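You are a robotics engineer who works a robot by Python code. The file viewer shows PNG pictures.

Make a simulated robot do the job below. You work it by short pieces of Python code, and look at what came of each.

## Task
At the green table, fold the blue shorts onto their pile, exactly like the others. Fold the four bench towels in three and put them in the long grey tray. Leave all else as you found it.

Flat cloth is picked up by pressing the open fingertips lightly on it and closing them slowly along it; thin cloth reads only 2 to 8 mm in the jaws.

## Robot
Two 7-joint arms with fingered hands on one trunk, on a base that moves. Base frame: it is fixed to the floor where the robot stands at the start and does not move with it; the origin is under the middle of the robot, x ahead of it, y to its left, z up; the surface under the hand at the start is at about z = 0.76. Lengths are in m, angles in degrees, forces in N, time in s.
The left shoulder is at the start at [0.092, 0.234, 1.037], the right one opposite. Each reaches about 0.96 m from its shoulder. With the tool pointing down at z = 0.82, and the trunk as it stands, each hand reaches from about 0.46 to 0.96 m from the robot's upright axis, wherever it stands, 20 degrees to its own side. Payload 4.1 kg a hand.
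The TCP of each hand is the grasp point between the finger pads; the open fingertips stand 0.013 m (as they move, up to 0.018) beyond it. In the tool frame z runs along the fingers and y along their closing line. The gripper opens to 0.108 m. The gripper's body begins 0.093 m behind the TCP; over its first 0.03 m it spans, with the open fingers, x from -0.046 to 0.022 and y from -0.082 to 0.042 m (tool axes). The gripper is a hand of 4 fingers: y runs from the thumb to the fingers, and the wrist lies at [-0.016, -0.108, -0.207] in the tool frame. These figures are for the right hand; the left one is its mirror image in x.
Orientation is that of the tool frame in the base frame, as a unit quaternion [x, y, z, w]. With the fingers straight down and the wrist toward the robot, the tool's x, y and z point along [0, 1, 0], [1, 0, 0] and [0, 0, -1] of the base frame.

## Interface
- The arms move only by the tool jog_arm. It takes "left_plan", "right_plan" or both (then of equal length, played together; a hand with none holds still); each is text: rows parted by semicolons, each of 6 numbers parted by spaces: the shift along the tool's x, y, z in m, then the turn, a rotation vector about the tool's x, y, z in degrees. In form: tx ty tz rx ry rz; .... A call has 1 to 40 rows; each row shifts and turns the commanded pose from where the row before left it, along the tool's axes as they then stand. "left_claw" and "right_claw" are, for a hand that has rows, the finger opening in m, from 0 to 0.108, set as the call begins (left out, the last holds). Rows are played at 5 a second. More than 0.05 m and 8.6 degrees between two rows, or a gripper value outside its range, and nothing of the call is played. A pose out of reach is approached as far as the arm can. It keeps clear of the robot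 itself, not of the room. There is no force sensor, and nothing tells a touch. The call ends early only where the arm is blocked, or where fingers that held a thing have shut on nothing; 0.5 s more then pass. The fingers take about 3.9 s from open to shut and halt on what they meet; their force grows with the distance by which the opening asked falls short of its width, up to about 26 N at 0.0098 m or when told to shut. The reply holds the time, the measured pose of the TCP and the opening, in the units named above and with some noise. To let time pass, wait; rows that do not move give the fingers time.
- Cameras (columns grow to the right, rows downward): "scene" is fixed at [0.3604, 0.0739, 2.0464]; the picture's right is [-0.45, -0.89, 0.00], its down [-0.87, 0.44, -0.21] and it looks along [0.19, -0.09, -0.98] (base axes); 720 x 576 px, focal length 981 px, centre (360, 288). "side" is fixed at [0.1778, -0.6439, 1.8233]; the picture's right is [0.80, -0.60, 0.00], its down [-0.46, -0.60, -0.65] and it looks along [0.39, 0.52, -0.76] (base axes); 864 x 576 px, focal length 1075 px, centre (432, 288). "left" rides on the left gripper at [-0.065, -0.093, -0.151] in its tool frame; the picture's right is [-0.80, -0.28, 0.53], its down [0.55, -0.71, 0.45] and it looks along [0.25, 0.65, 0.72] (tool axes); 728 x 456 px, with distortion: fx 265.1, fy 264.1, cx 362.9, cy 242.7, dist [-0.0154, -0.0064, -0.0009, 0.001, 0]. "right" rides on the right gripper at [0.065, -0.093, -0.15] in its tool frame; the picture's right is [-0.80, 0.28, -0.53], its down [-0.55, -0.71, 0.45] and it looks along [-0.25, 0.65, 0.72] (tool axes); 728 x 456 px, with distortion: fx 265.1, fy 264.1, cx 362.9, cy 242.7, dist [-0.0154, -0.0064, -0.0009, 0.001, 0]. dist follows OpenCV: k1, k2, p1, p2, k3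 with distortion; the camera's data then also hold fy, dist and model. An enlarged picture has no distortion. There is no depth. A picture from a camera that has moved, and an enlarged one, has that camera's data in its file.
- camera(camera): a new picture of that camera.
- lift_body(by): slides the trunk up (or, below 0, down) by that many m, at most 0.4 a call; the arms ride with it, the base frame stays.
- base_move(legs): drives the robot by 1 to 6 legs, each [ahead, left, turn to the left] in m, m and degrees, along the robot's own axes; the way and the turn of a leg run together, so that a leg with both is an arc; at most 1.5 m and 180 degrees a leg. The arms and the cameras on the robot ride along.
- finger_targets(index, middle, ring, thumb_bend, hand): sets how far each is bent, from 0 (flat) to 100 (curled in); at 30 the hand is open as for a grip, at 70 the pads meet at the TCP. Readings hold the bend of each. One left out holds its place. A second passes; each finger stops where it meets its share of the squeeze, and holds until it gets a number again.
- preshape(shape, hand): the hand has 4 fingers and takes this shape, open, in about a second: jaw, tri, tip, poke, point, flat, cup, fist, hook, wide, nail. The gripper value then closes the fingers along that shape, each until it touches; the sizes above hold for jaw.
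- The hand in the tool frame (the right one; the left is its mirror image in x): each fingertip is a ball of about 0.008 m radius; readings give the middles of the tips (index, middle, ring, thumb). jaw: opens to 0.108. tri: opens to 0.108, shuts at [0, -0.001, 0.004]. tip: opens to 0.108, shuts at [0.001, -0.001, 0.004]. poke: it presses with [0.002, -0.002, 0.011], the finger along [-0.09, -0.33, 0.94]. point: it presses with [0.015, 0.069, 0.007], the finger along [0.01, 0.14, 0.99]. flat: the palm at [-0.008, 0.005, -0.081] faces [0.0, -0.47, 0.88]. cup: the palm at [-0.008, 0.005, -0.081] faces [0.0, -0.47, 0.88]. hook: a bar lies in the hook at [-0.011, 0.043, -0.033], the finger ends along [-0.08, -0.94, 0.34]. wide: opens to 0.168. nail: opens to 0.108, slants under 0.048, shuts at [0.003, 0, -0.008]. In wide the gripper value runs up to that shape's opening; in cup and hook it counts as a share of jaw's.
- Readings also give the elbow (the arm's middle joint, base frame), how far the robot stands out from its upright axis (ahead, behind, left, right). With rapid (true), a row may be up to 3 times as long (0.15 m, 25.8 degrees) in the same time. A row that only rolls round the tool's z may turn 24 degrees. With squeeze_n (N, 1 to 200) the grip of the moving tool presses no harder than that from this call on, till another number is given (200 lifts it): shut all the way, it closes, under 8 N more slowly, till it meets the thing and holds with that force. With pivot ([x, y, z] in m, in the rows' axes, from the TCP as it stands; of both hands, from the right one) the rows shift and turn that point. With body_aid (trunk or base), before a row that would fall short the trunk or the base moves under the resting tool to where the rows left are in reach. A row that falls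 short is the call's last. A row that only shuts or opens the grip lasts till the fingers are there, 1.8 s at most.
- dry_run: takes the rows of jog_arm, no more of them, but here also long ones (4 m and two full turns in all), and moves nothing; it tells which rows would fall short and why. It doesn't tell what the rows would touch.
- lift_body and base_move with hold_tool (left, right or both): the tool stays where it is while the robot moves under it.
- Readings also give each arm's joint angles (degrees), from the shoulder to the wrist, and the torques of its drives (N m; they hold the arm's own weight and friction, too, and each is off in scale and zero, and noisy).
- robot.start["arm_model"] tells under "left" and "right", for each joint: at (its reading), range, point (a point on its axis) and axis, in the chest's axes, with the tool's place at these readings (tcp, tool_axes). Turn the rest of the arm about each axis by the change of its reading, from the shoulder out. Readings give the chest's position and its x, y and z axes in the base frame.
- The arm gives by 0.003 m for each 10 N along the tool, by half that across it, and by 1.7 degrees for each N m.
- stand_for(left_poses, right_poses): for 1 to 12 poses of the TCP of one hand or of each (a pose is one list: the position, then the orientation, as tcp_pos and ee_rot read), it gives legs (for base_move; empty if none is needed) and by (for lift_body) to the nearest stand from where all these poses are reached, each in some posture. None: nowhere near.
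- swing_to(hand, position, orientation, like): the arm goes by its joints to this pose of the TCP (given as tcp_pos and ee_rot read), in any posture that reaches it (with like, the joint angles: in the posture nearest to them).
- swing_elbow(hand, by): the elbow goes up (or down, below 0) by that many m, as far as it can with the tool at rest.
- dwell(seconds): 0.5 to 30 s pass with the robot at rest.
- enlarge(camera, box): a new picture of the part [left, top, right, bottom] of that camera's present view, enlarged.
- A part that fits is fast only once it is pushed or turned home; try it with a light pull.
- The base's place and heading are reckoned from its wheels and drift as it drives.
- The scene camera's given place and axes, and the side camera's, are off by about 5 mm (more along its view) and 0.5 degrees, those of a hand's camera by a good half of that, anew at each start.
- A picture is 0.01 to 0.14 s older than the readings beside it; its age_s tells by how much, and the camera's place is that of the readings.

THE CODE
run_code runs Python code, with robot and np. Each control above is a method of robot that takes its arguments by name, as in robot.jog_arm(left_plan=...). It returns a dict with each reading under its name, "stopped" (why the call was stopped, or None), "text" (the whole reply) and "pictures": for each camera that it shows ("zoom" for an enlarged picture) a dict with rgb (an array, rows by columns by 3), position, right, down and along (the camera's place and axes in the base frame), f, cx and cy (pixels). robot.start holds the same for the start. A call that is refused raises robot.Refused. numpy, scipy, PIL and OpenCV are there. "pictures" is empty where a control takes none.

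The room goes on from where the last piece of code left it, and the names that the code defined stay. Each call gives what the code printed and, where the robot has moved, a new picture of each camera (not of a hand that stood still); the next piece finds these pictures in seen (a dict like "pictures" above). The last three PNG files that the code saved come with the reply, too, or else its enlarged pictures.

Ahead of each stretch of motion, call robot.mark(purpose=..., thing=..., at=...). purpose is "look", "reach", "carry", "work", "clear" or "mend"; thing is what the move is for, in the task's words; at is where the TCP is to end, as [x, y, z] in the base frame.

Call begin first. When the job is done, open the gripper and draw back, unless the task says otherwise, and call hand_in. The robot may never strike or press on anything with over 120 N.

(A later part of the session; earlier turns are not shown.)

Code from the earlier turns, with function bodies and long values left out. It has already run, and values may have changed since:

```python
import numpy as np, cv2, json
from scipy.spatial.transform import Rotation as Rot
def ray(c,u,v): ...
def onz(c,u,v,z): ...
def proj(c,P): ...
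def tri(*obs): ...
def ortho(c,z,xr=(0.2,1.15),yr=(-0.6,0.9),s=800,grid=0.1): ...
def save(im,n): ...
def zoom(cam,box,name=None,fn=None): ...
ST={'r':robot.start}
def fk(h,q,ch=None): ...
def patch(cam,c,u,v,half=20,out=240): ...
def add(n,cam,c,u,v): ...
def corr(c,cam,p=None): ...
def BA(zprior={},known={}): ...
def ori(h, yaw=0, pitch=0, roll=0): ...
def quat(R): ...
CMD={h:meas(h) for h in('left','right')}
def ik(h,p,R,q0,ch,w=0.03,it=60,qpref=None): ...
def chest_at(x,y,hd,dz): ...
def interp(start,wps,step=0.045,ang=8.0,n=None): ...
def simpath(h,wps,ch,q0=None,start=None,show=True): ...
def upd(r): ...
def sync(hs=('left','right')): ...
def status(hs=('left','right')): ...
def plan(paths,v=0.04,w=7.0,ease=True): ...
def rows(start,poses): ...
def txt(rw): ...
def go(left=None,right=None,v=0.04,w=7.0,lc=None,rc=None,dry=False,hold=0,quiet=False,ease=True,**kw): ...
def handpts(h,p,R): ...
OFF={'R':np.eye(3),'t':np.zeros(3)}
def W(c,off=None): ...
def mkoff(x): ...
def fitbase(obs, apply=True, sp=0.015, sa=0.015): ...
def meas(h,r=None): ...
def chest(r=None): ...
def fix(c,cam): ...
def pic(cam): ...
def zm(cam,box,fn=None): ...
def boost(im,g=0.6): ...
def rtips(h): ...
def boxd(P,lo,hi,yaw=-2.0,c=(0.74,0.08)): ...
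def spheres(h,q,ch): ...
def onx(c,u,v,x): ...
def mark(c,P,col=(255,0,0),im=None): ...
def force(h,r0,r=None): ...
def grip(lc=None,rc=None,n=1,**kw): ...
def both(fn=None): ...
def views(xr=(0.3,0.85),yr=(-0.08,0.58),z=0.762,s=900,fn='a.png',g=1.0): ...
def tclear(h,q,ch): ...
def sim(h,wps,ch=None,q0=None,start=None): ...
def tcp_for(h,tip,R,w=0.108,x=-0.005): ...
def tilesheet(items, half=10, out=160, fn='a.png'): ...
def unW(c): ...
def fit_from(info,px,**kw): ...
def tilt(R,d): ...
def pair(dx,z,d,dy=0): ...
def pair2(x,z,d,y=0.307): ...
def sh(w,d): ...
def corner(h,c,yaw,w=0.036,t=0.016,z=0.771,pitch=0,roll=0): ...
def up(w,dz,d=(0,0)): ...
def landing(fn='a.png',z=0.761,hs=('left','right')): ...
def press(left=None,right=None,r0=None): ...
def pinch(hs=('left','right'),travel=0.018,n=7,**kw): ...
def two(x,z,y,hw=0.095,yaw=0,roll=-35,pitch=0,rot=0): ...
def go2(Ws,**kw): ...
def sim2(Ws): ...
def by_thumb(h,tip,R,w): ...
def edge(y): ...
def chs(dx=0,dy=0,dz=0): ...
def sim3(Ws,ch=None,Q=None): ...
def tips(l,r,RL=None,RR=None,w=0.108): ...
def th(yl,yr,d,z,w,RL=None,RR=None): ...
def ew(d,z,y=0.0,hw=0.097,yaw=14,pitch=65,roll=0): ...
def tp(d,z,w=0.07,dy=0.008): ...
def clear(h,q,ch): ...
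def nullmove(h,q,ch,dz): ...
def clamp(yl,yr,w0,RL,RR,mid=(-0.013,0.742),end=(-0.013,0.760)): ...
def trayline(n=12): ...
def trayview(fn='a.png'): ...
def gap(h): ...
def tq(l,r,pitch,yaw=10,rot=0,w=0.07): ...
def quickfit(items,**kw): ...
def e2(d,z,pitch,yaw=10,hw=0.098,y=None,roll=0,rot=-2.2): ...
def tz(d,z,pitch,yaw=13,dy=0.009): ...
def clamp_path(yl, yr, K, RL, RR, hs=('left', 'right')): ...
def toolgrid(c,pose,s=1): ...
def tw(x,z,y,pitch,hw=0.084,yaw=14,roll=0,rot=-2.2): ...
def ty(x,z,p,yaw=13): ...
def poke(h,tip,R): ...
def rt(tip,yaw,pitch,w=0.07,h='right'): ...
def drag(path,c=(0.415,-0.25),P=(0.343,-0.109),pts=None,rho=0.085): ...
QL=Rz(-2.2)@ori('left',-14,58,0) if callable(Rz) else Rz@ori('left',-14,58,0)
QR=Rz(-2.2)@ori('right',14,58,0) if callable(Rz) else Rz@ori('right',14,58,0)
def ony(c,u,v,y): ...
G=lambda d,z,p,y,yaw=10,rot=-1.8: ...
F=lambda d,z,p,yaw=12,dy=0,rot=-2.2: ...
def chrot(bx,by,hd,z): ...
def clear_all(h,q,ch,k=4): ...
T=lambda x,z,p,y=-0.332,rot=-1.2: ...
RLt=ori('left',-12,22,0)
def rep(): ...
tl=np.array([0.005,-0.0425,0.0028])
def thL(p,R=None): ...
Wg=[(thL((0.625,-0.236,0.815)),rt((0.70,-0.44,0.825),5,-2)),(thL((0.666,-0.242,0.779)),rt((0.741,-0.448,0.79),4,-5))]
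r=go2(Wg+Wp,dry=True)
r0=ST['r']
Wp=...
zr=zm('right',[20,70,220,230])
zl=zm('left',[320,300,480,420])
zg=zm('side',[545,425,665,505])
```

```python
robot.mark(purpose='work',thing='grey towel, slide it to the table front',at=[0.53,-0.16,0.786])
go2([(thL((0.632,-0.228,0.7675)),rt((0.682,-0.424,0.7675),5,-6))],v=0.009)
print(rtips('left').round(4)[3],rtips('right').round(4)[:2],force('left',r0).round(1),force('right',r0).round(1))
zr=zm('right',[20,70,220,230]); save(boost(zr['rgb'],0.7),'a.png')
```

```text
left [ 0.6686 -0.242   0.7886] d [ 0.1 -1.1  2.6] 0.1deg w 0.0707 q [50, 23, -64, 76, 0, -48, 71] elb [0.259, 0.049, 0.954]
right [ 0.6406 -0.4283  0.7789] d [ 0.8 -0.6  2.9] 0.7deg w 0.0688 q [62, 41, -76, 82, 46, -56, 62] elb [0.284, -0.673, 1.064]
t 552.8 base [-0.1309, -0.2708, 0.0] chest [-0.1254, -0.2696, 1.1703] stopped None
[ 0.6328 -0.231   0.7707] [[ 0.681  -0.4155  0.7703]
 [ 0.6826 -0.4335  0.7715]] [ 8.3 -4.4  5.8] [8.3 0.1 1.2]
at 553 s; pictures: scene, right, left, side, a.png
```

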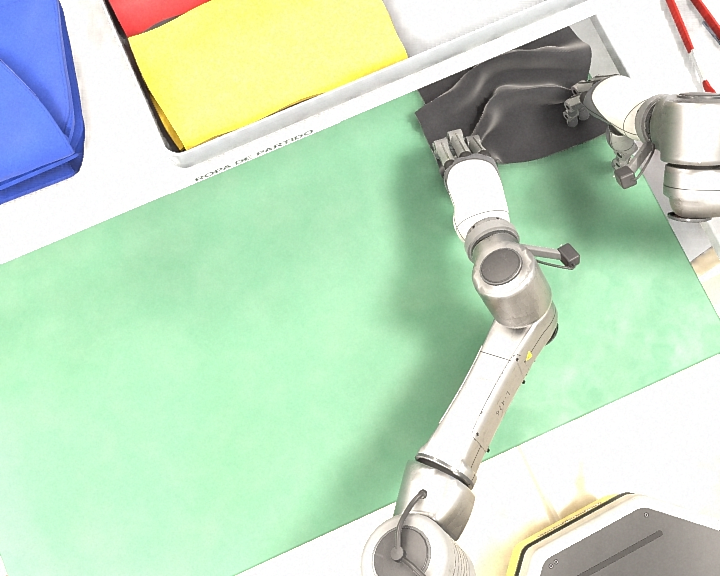

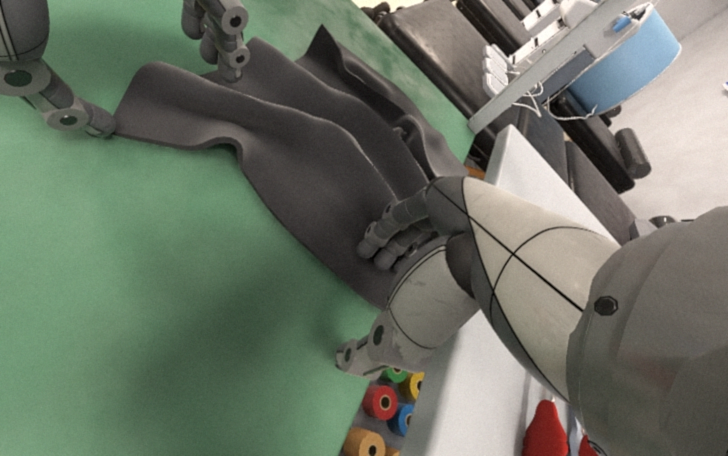

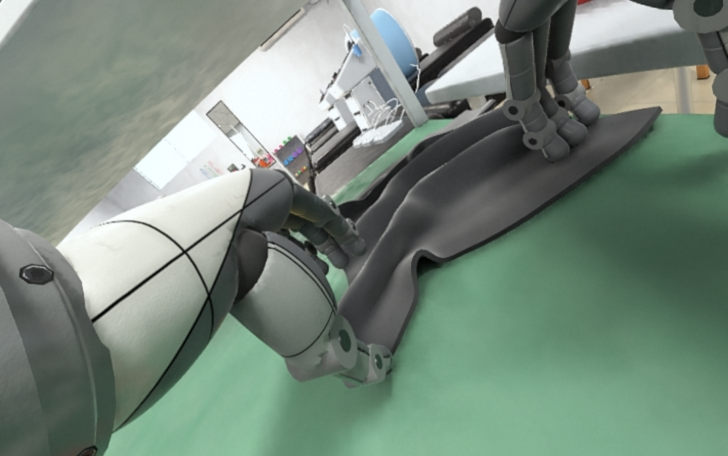

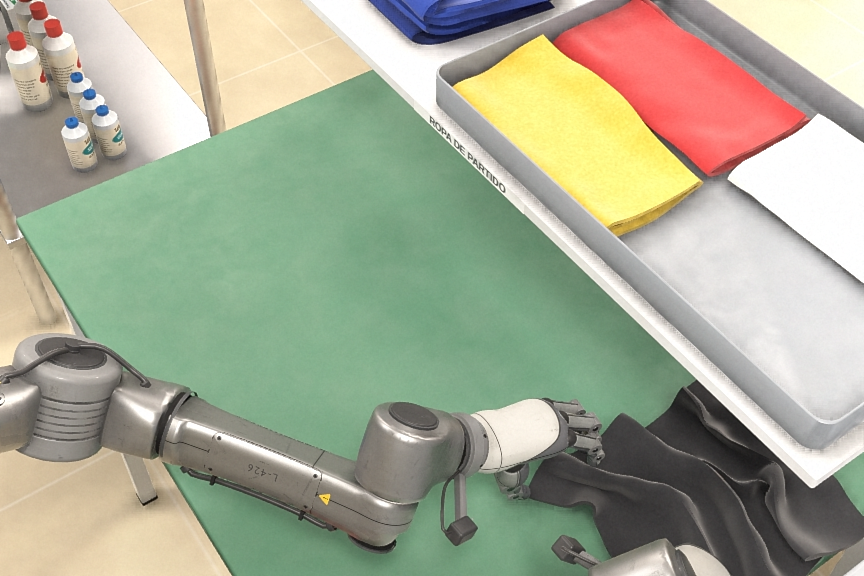

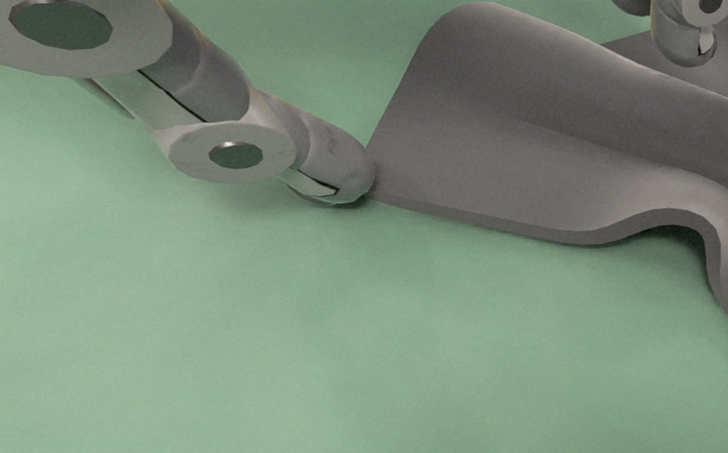

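```python
Wd=[(thL((0.565,-0.163,0.7675)),rt((0.602,-0.376,0.768),7,-6)),(thL((0.500,-0.100,0.7675)),rt((0.525,-0.325,0.768),9,-6))]
sim3(Wd)
go2(Wd,v=0.016)
print(rtips('left').round(4)[3],rtips('right').round(4)[:2])
sc,sd=views((0.3,0.95),(-0.55,0.0),s=1100,g=0.8,fn='c.png')
```

```text
l [ 0.601 -0.176  0.786] e0.000 [ 41  34 -63  93  -3 -52  72] elb [0.21 0.14 0.94] wr [ 0.43 -0.12  0.94] shelf (0.136, 18) table (0.056, 2)
l [ 0.536 -0.113  0.786] e0.000 [ 33  45 -61 107  -6 -53  74] elb [0.16 0.21 0.94] wr [ 0.37 -0.06  0.94] shelf (0.183, 18) table (0.056, 2)
r [ 0.56  -0.381  0.776] e0.000 [ 59  42 -77  98  38 -64  72] elb [ 0.28 -0.68  1.05] wr [ 0.48 -0.41  0.99] shelf (0.11, 0) table (0.123, 18)
r [ 0.483 -0.332  0.776] e0.000 [ 57  41 -79 110  32 -73  81] elb [ 0.27 -0.68  1.03] wr [ 0.4  -0.36  0.99] shelf (0.18, 18) table (0.123, 18)
left [ 0.5363 -0.1143  0.7877] d [-0.2 -1.4  1.7] 0.4deg w 0.0673 q [33, 45, -62, 108, -6, -54, 74] elb [0.158, 0.201, 0.948]
right [ 0.4838 -0.3319  0.7789] d [ 0.6 -0.3  2.4] 0.8deg w 0.0697 q [56, 41, -78, 111, 30, -74, 81] elb [0.263, -0.683, 1.029]
t 555.9 base [-0.1309, -0.2708, 0.0] chest [-0.1259, -0.269, 1.1712] stopped None
[ 0.5003 -0.1026  0.7712] [[ 0.5243 -0.317   0.7708]
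 [ 0.5272 -0.3355  0.7714]]
at 556 s; pictures: scene, right, left, side, c.png
```

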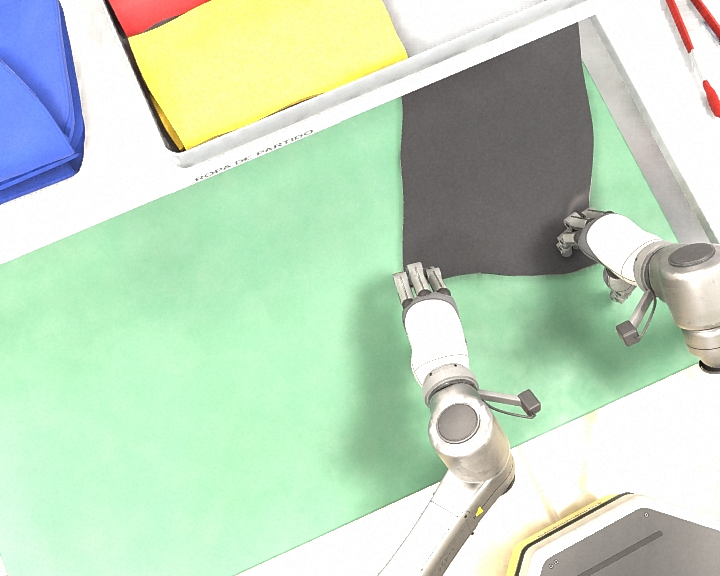

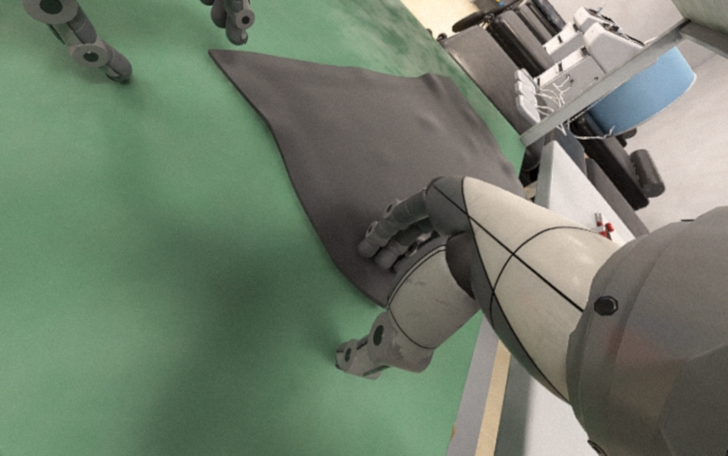

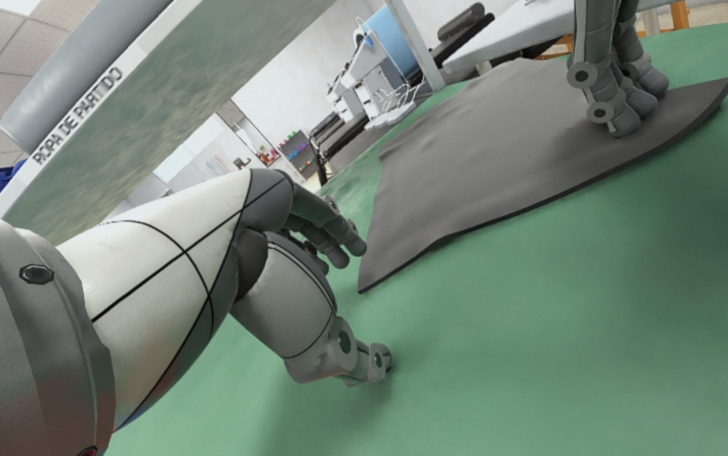

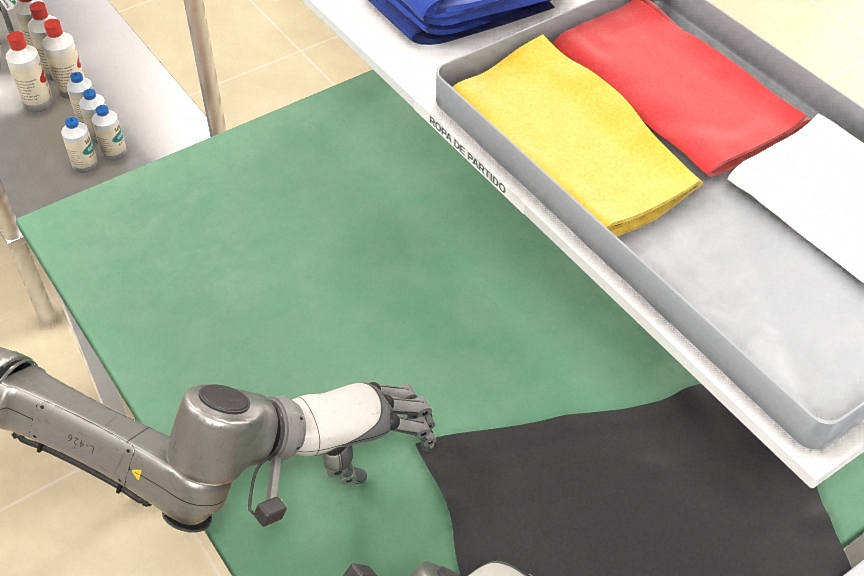

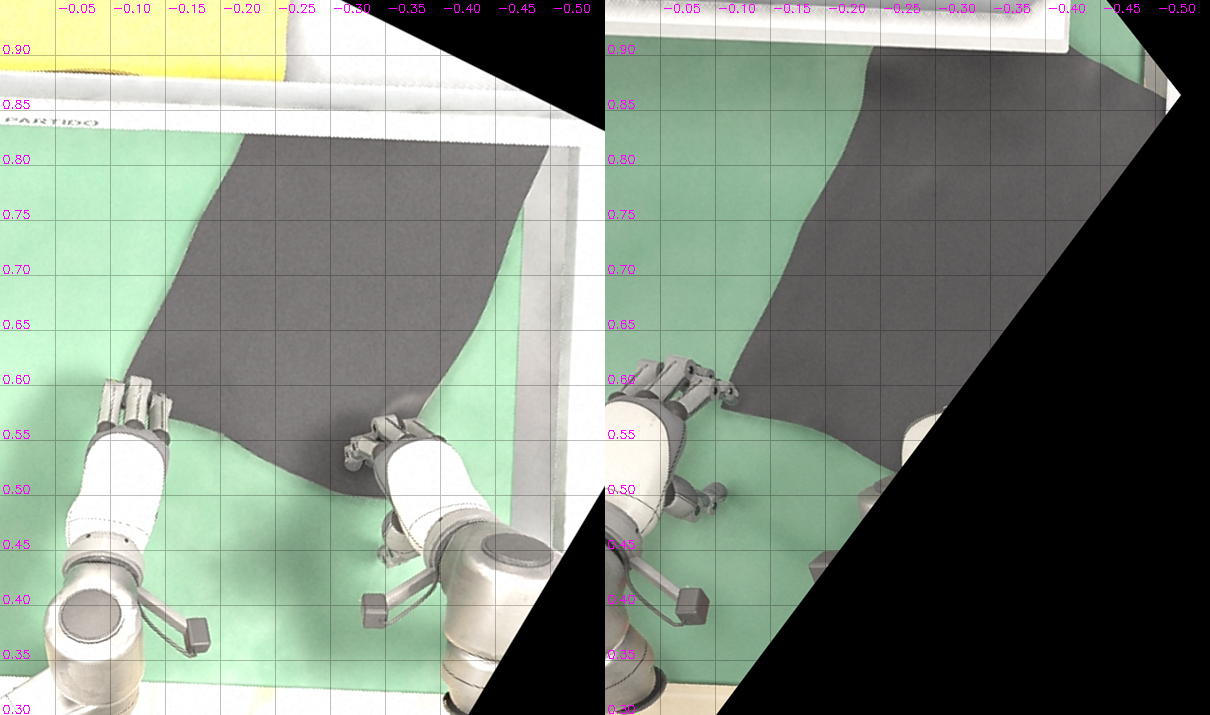

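```python
cl=pic('left');cr=pic('right')
print(tri((cl,359,291),(cr,208,50)), onz(cl,432,245,0.762).round(3), onz(cl,372,215,0.762).round(3))
C_=tri((cl,359,291),(cr,208,50))[0][:2]
Pl=C_+0.035*np.array([-0.186,-0.98])+0.034*np.array([0.91,-0.41]); print(Pl)
Lw=[thL((0.503,-0.108,0.79),ori('left',-16,12,0)),rt((*Pl,0.788),-22,-5,h='left')]
sim('left',Lw)
robot.mark(purpose='reach',thing='grey towel, left corner',at=[float(v) for v in Lw[-1][0]])
go(left=Lw,v=0.014,w=6,quiet=True); r0=ST['r']
press(left=rt((*Pl,0.768),-22,-6,h='left'),r0=r0)
```

```text
(array([ 0.5775, -0.1062,  0.7655]), [0.0004, 0.0004]) [ 0.569 -0.178  0.762] [ 0.703 -0.16   0.762]
[ 0.60193 -0.15444]
l [ 0.541 -0.124  0.802] e0.000 [ 43  47 -66 109  14 -56  67] elb [0.2  0.21 0.99] wr [ 0.4  -0.07  0.98] shelf (0.195, 18) table (0.075, 2)
l [ 0.563 -0.139  0.796] e0.000 [ 57  44 -71  99  44 -59  52] elb [0.26 0.17 1.05] wr [ 0.49 -0.09  1.01] shelf (0.163, 18) table (0.126, 2)
left d [ 0.6 -1.3  2.6] tips z [0.7711 0.7708 0.7737 0.7805] [1.5 0.7 6.6]
at 560 s; pictures: scene, left, side
```

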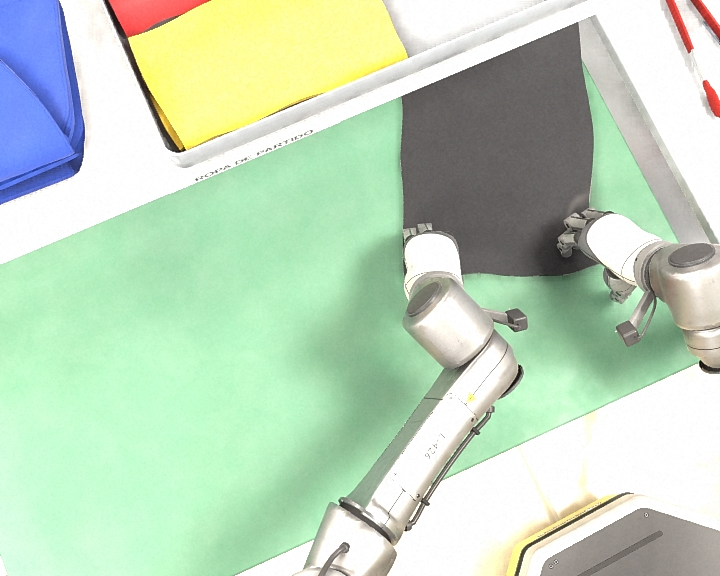

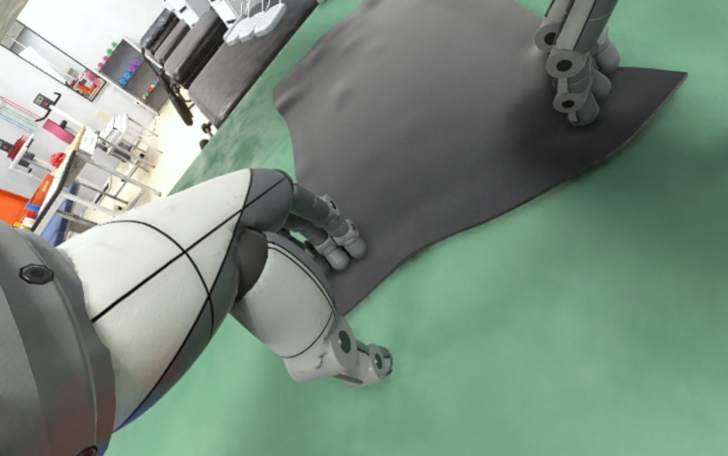

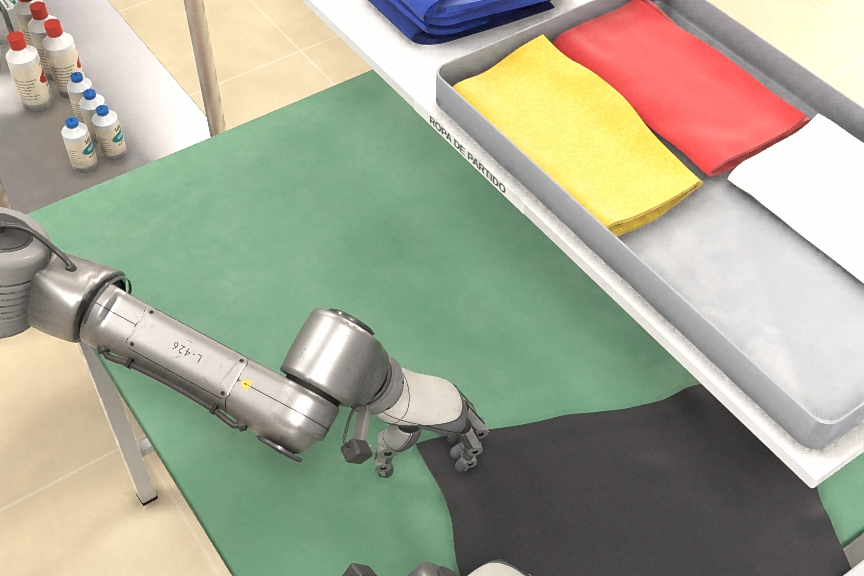

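```python
Wd=[(rt((0.565,-0.141,0.768),-17,-6,h='left'),rt((0.523,-0.325,0.768),9,-6)),(rt((0.526,-0.134,0.768),-12,-6,h='left'),rt((0.519,-0.325,0.768),9,-6))]
robot.mark(purpose='work',thing='grey towel, slide it to the table front',at=[0.31,-0.126,0.742])
go2(Wd,v=0.014,quiet=True)
c0={h:CMD[h][0]-meas(h)[0] for h in('left','right')}
r=upd(robot.base_move(legs=[[-0.126,0,0]])); sync()
for h in c0: CMD[h]=(CMD[h][0]+c0[h],CMD[h][1])
status(); print(rtips('left').round(4)[:2],rtips('right').round(4)[:2])
sc,sd=views((0.28,0.85),(-0.5,0.0),s=1200,g=0.8,fn='c.png')
```

```text
left [ 0.3566 -0.1283  0.7789] d [ 1.  -2.2  2.6] 0.0deg w 0.068 q [49, 48, -70, 114, 32, -70, 69] elb [0.097, 0.193, 1.019]
right [ 0.3494 -0.3326  0.779 ] d [0.6 0.4 2.8] 0.0deg w 0.069 q [56, 41, -78, 112, 30, -75, 81] elb [0.134, -0.685, 1.027]
t 563.4 base [-0.2566, -0.2678, 0.2] chest [-0.2545, -0.269, 1.1704] stopped None
[[ 0.3957 -0.1441  0.7713]
 [ 0.3991 -0.1267  0.7707]] [[ 0.3891 -0.3172  0.7709]
 [ 0.3916 -0.3368  0.7708]]
at 563 s; pictures: scene, right, left, side, c.png
```

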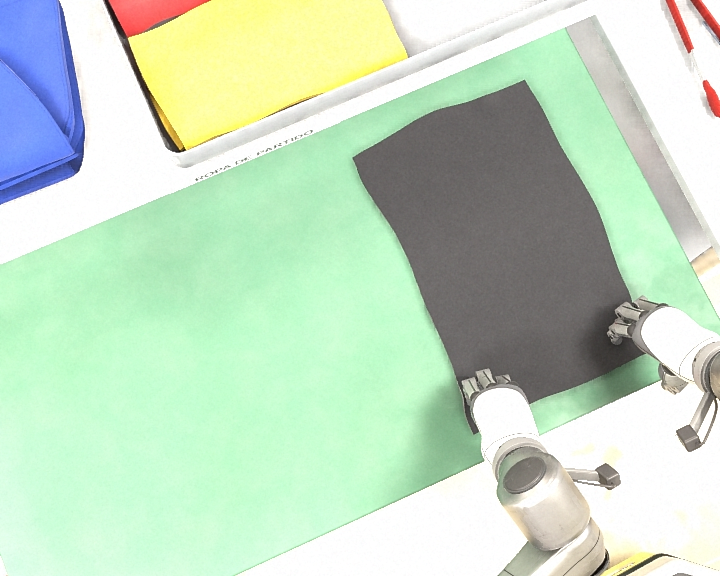

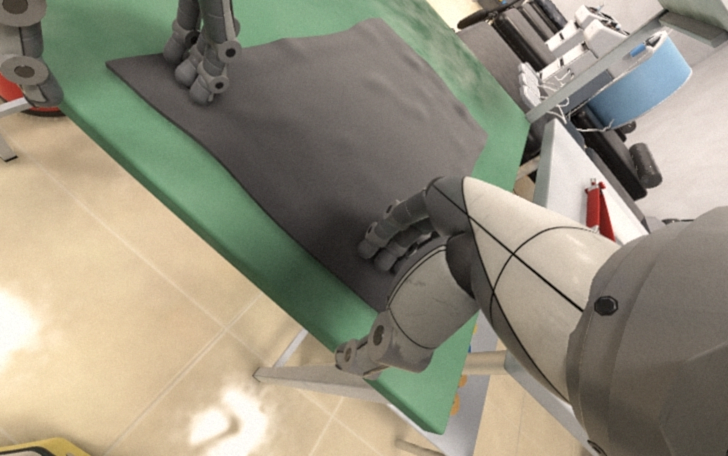

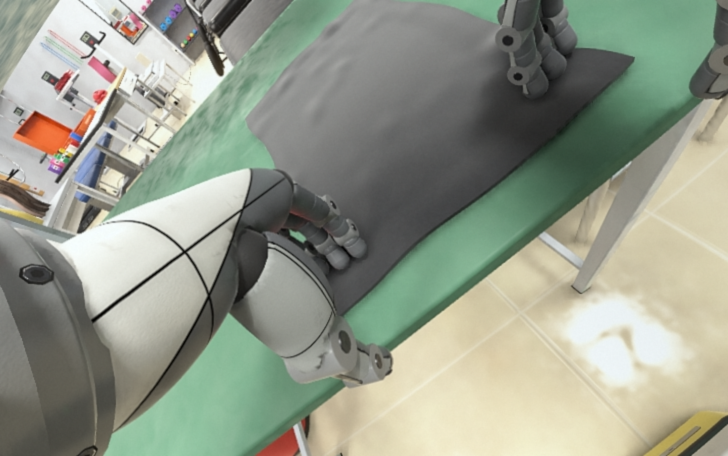

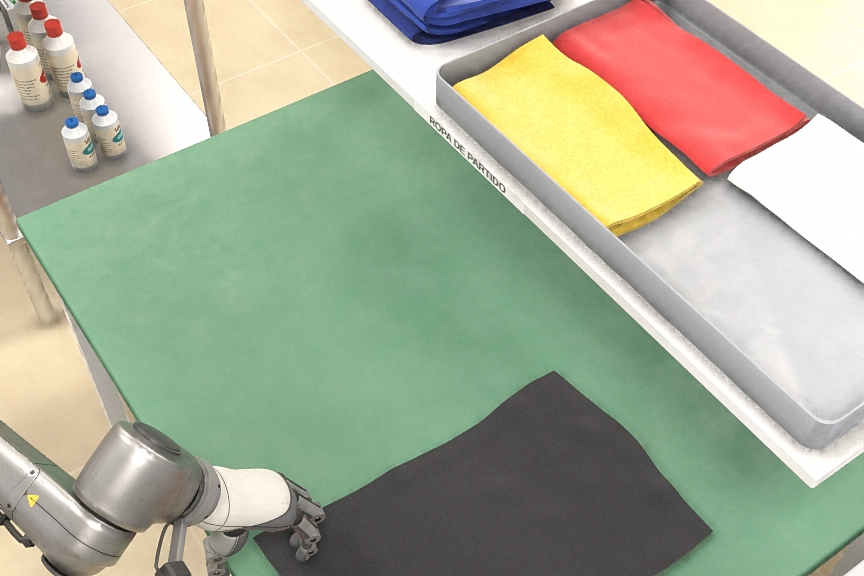

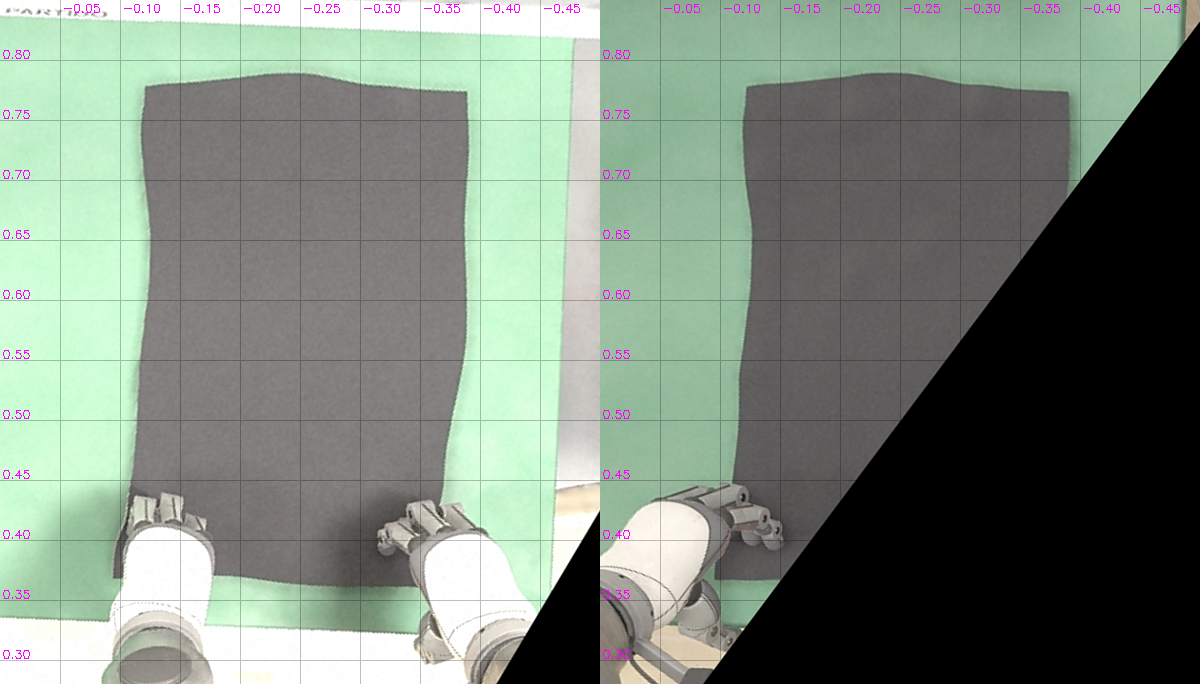

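```python
cl=pic('left');cr=pic('right');sc=pic('scene');sd=pic('side')
Pn=tri((sc,472,434),(sd,254,538))[0]; Pfl=tri((sc,353,158),(sd,553,371))[0]; Pfr=tri((sc,526,80),(sd,713,531))[0]; print(Pn,Pfl,Pfr)
print('hand',onz(cr,106,63,Pn[2]).round(4),onz(cl,245,121,Pfl[2]).round(4),onz(cr,383,18,Pfl[2]).round(4),onz(cr,487,135,Pfr[2]).round(4))
print('table edge by hand cams',[ (lambda p:(p.round(4),round(p[0]-edge(p[1]),4)))(onz(c,u,v,0.753)) for c,u,v in [(cl,380,345),(cl,600,170),(cr,150,180),(cr,300,320)]])
zr=zm('right',[80,40,280,200]); zl=zm('left',[480,20,720,200]); save(zr['rgb'],'a.png'); save(zl['rgb'],'b.png')
```

```text
[ 0.3697 -0.093   0.7558] [ 0.7777 -0.1213  0.761 ] [ 0.7727 -0.39    0.7637]
hand [ 0.3712 -0.0859  0.7558] [ 0.7785 -0.1206  0.761 ] [ 0.7902 -0.1232  0.761 ] [ 0.765  -0.388   0.7637]
table edge by hand cams [(array([ 0.3325, -0.1115,  0.753 ]), np.float64(0.0008)), (array([ 0.3224, -0.2915,  0.753 ]), np.float64(-0.0025)), (array([ 0.3272, -0.1745,  0.753 ]), np.float64(-0.0022)), (array([ 0.3167, -0.3112,  0.753 ]), np.float64(-0.0075))]
at 563 s; pictures: a.png, b.png
```

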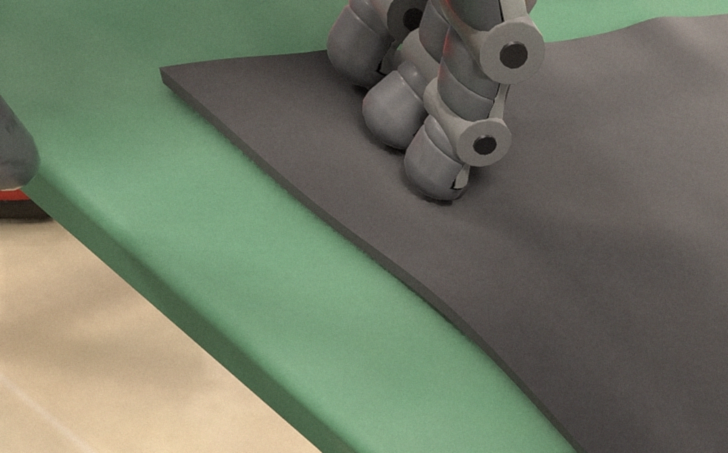

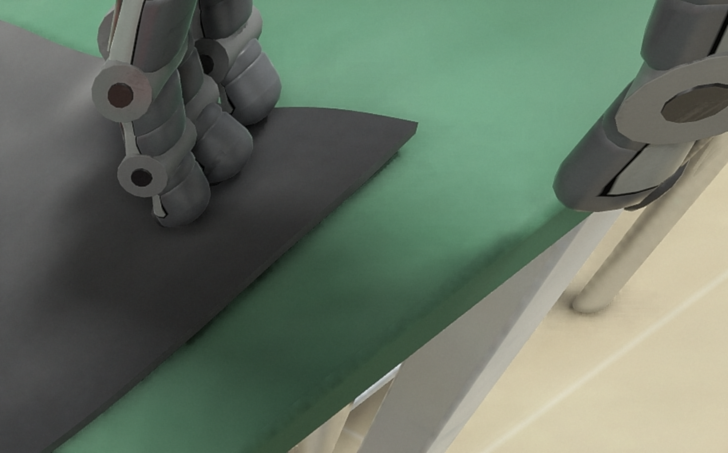

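```python
for c,u,v in [(zr,318,450),(zr,52,217),(zl,290,450),(zl,585,217)]:
    print([ (lambda p:(p.round(4).tolist(),round(float(p[0]-edge(p[1])),4)))(onz(c,u,v,z)) for z in (0.735,0.738)])
print('hem',[onz(c,u,v,0.762).round(4).tolist() for c,u,v in [(zr,162,67),(zr,280,178),(zr,400,265),(zl,418,123),(zl,300,225),(zl,190,335)]])
zs=zm('scene',[440,330,700,480]); save(ortho(zs,0.758,(0.30,0.40),(-0.42,-0.05),2400,0.05),'c.png')
print([onz(sc,*p,0.756).round(4) for p in [(470,467),(560,427),(650,387)]])
```

```text
[([0.3263, -0.179, 0.735], -0.0029), ([0.3253, -0.1804, 0.738], -0.0038)]
[([0.3306, -0.0966, 0.735], -0.0017), ([0.3296, -0.0993, 0.738], -0.0026)]
[([0.3206, -0.2807, 0.735], -0.0048), ([0.3198, -0.2791, 0.738], -0.0056)]
[([0.316, -0.3743, 0.735], -0.0058), ([0.3152, -0.3713, 0.738], -0.0067)]
hem [[0.3685, -0.0909, 0.762], [0.3662, -0.1277, 0.762], [0.37, -0.1609, 0.762], [0.3575, -0.3657, 0.762], [0.3592, -0.3268, 0.762], [0.3571, -0.2837, 0.762]]
[array([ 0.3337, -0.071 ,  0.756 ]), array([ 0.3269, -0.2004,  0.756 ]), array([ 0.32  , -0.3321,  0.756 ])]
at 563 s; pictures: c.png
```

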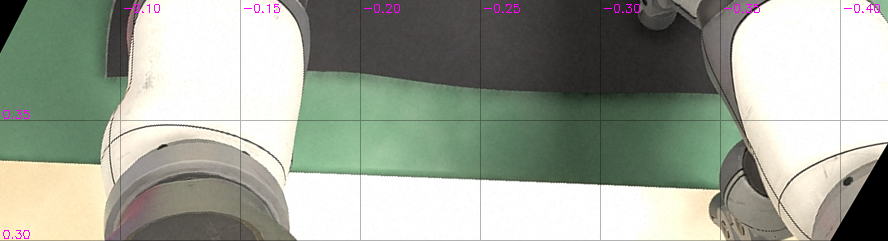

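```python
def nudge(dx,dy,deg,piv):
    R=Rot.from_euler('z',deg,degrees=True).as_matrix(); piv=np.array([*piv,0.]); t=piv-R@piv+np.array([dx,dy,0])
    OFF['t']=R@OFF['t']+t; OFF['R']=R@OFF['R']
    for h in CMD: CMD[h]=(R@CMD[h][0]+t,R@CMD[h][1])
nudge(0.0015,-0.002,0.6,(0.33,-0.1))
tlp=rtips('left')[:2].mean(0); trp=rtips('right')[:2].mean(0); print(tlp,trp)
hl=0.3662+0.0018; hr=0.3592+0.0039
print('behind hem',tlp[0]-hl,trp[0]-hr)
yl,yr=tlp[1],trp[1]+0.002
dl=tlp[0]-hl-0.024; dr=trp[0]-hr-0.024; print(dl,dr)
Ws=[tq((0.378,yl,0.768),(0.371,yr,0.768),3,yaw=10.5,rot=-1.5),tq((0.360,yl,0.768),(0.352,yr,0.768),18,yaw=11,rot=-2),tq((edge(yl)+dl,yl,0.768),(edge(yr)+dr,yr,0.768),43,yaw=12,rot=-2.2)]
Qs=sim3(Ws)
for w in Ws: print([ (w[i][0]+w[i][1]@np.array([0,-0.043,0.003])).round(3) for i in (0,1)])
```

```text
[ 0.39924565 -0.13669075  0.77099026] [ 0.39423409 -0.32833602  0.77083708]
behind hem 0.03124564896527593 0.031134093956496356
0.007245648965275929 0.007134093956496355
l [ 0.336 -0.128  0.77 ] e0.000 [ 42  49 -71 118  16 -67  74] elb [0.06 0.21 0.99] wr [ 0.22 -0.09  0.97] shelf (0.362, 14) table (0.124, 17)
l [ 0.319 -0.127  0.759] e0.000 [ 30  49 -70 118 -11 -59  80] elb [0.   0.22 0.95] wr [ 0.16 -0.07  0.92] shelf (0.378, 14) table (0.118, 18)
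l [ 0.305 -0.128  0.742] e0.000 [ 12  44 -60 103 -62 -42 106] elb [-0.09  0.21  0.89] wr [ 0.1  -0.06  0.82] shelf (0.403, 14) table (0.113, 18)
r [ 0.328 -0.333  0.77 ] e0.000 [ 50  41 -81 117  14 -76  88] elb [ 0.13 -0.69  1.  ] wr [ 0.21 -0.37  0.97] shelf (0.351, 18) table (0.124, 18)
r [ 0.31  -0.333  0.759] e0.000 [ 42  41 -85 117 -12 -76  95] elb [ 0.09 -0.7   0.96] wr [ 0.15 -0.38  0.92] shelf (0.371, 14) table (0.118, 18)
r [ 0.297 -0.332  0.742] e0.000 [ 33  38 -90 104 -51 -74 111] elb [ 0.04 -0.7   0.91] wr [ 0.08 -0.39  0.82] shelf (0.395, 14) table (0.113, 18)
[array([ 0.294, -0.119,  0.764]), array([ 0.286, -0.34 ,  0.764])]
[array([ 0.28 , -0.118,  0.742]), array([ 0.271, -0.339,  0.742])]
[array([ 0.276, -0.121,  0.71 ]), array([ 0.268, -0.337,  0.71 ])]
at 563 s; pictures: none, as the robot has not moved
```

```python
go2(Ws,v=0.013,w=5.5,quiet=True)
yL,yR=-0.093-0.034,-0.366+0.034
W2=(up(Ws[-1][0],0.008),up(Ws[-1][1],0.008)); W3=th(yL,yR,-0.015,0.72,0.07,QL,QR)
robot.mark(purpose='reach',thing='grey towel, corners of the short edge',at=[float(v) for v in W3[0][0]])
go2([W2,W3],v=0.015,w=5)
zr=zm('right',[20,60,260,250]); zl=zm('left',[488,40,728,230])
save(zr['rgb'],'a.png'); save(zl['rgb'],'b.png')
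zs=zm('scene',[440,330,700,480]); save(ortho(zs,0.758,(0.28,0.38),(-0.42,-0.05),2400,0.05),'c.png')
```

```text
left [ 0.3381 -0.1357  0.7608] d [ 3.1 -1.1  2.7] 0.2deg w 0.0692 q [15, 42, -58, 93, -89, -43, 132] elb [-0.072, 0.199, 0.884]
right [ 0.3295 -0.3261  0.7599] d [ 1.8 -0.2  1.8] 0.3deg w 0.0695 q [35, 37, -90, 94, -67, -74, 123] elb [0.0349, -0.691, 0.911]
t 568.3 base [-0.2564, -0.2679, 0.2] chest [-0.2536, -0.2688, 1.1704] stopped None
at 568 s; pictures: scene, right, left, side, a.png, b.png, c.png
```

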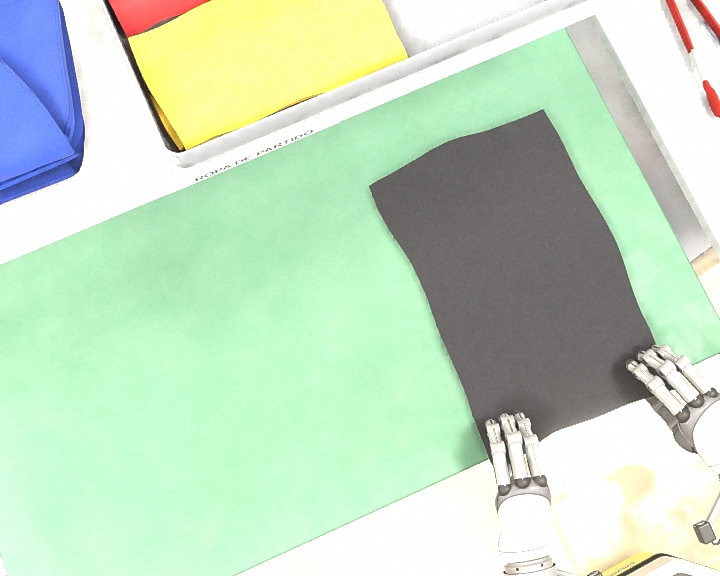

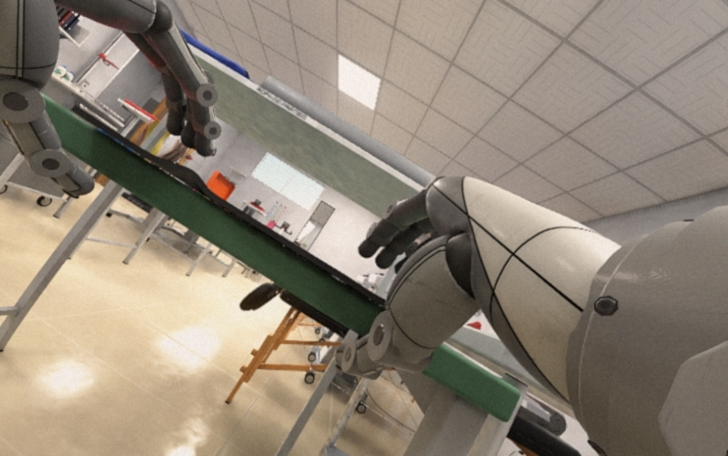

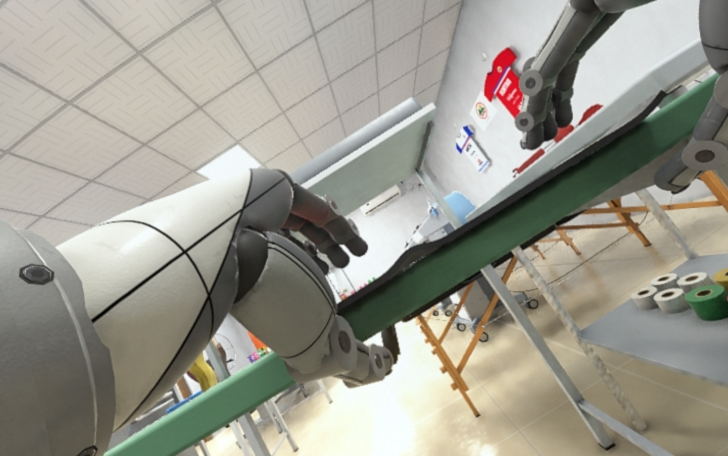

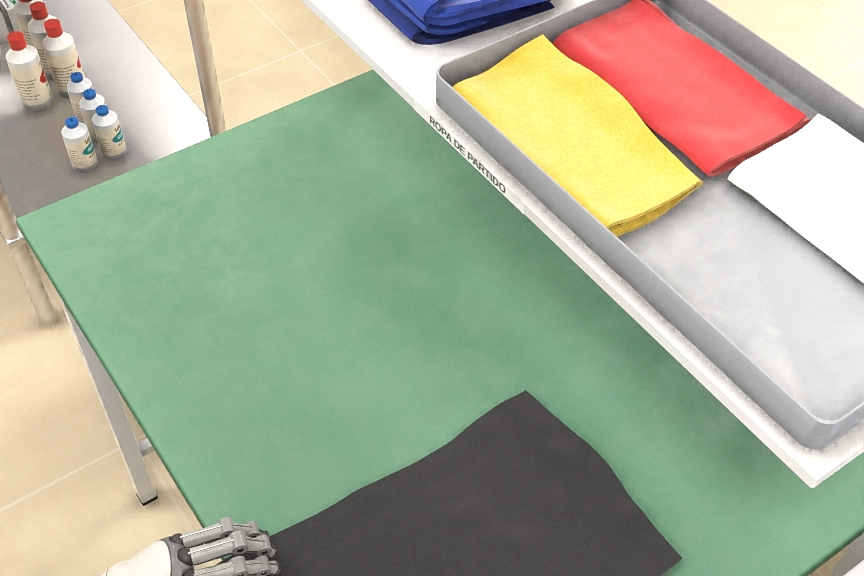

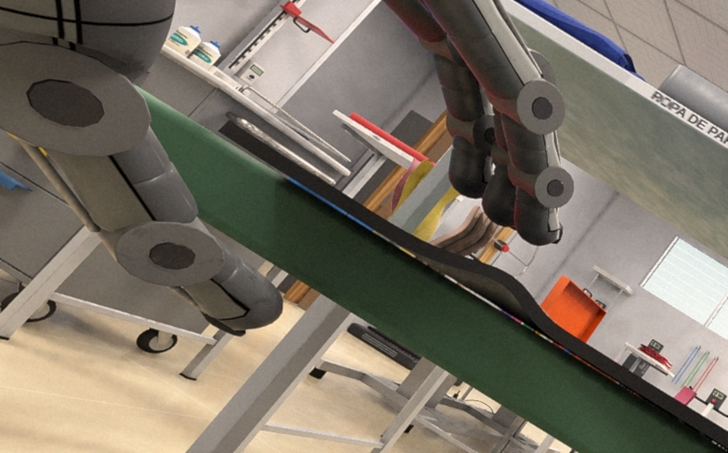

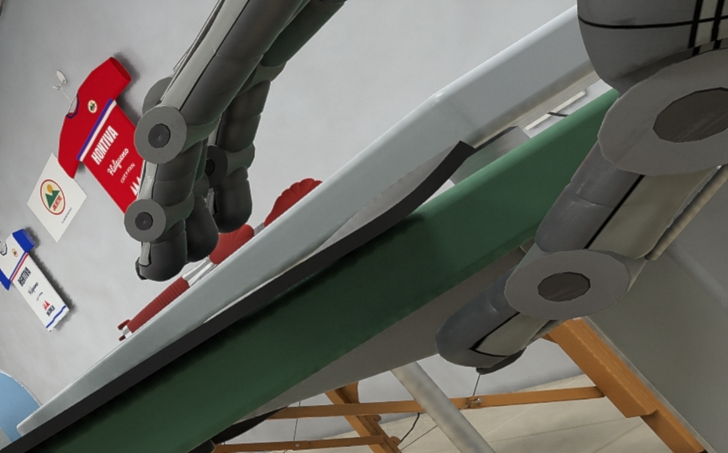

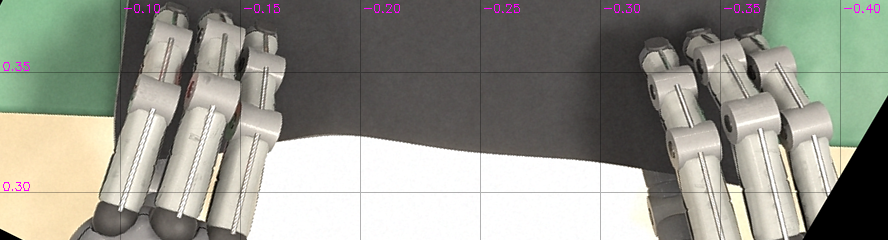

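```python
sync()
clamp_path(yL,yR,[(0.07,-0.014,0.721),(0.036,-0.013,0.7285),(0.022,-0.013,0.7365),(0.0,-0.012,0.7565)],QL,QR)
zr=zm('right',[20,60,260,250]); zl=zm('left',[488,30,728,220])
save(boost(zr['rgb'],0.7),'a.png'); save(boost(zl['rgb'],0.7),'b.png')
zs=zm('scene',[440,330,700,480]); save(ortho(zs,0.762,(0.28,0.38),(-0.42,-0.05),2400,0.05),'c.png')
```

```text
left w 0.0034 [64.0, 62.0, 70.0, 70.0] d [-0.5  0.2  0.2] [[-0.009, 0.015, 0.004], [0.009, 0.019, 0.004], [0.028, 0.006, 0.001], [-0.002, -0.003, 0.005]] None 571.5
right w 0.0 [66.0, 62.0, 70.0, 70.0] d [-0.5 -0.4  2. ] [[0.009, 0.005, 0.005], [-0.01, 0.018, 0.004], [-0.028, 0.004, 0.002], [0.001, -0.01, 0.006]] None 571.5
at 572 s; pictures: scene, right, left, side, a.png, b.png, c.png
```

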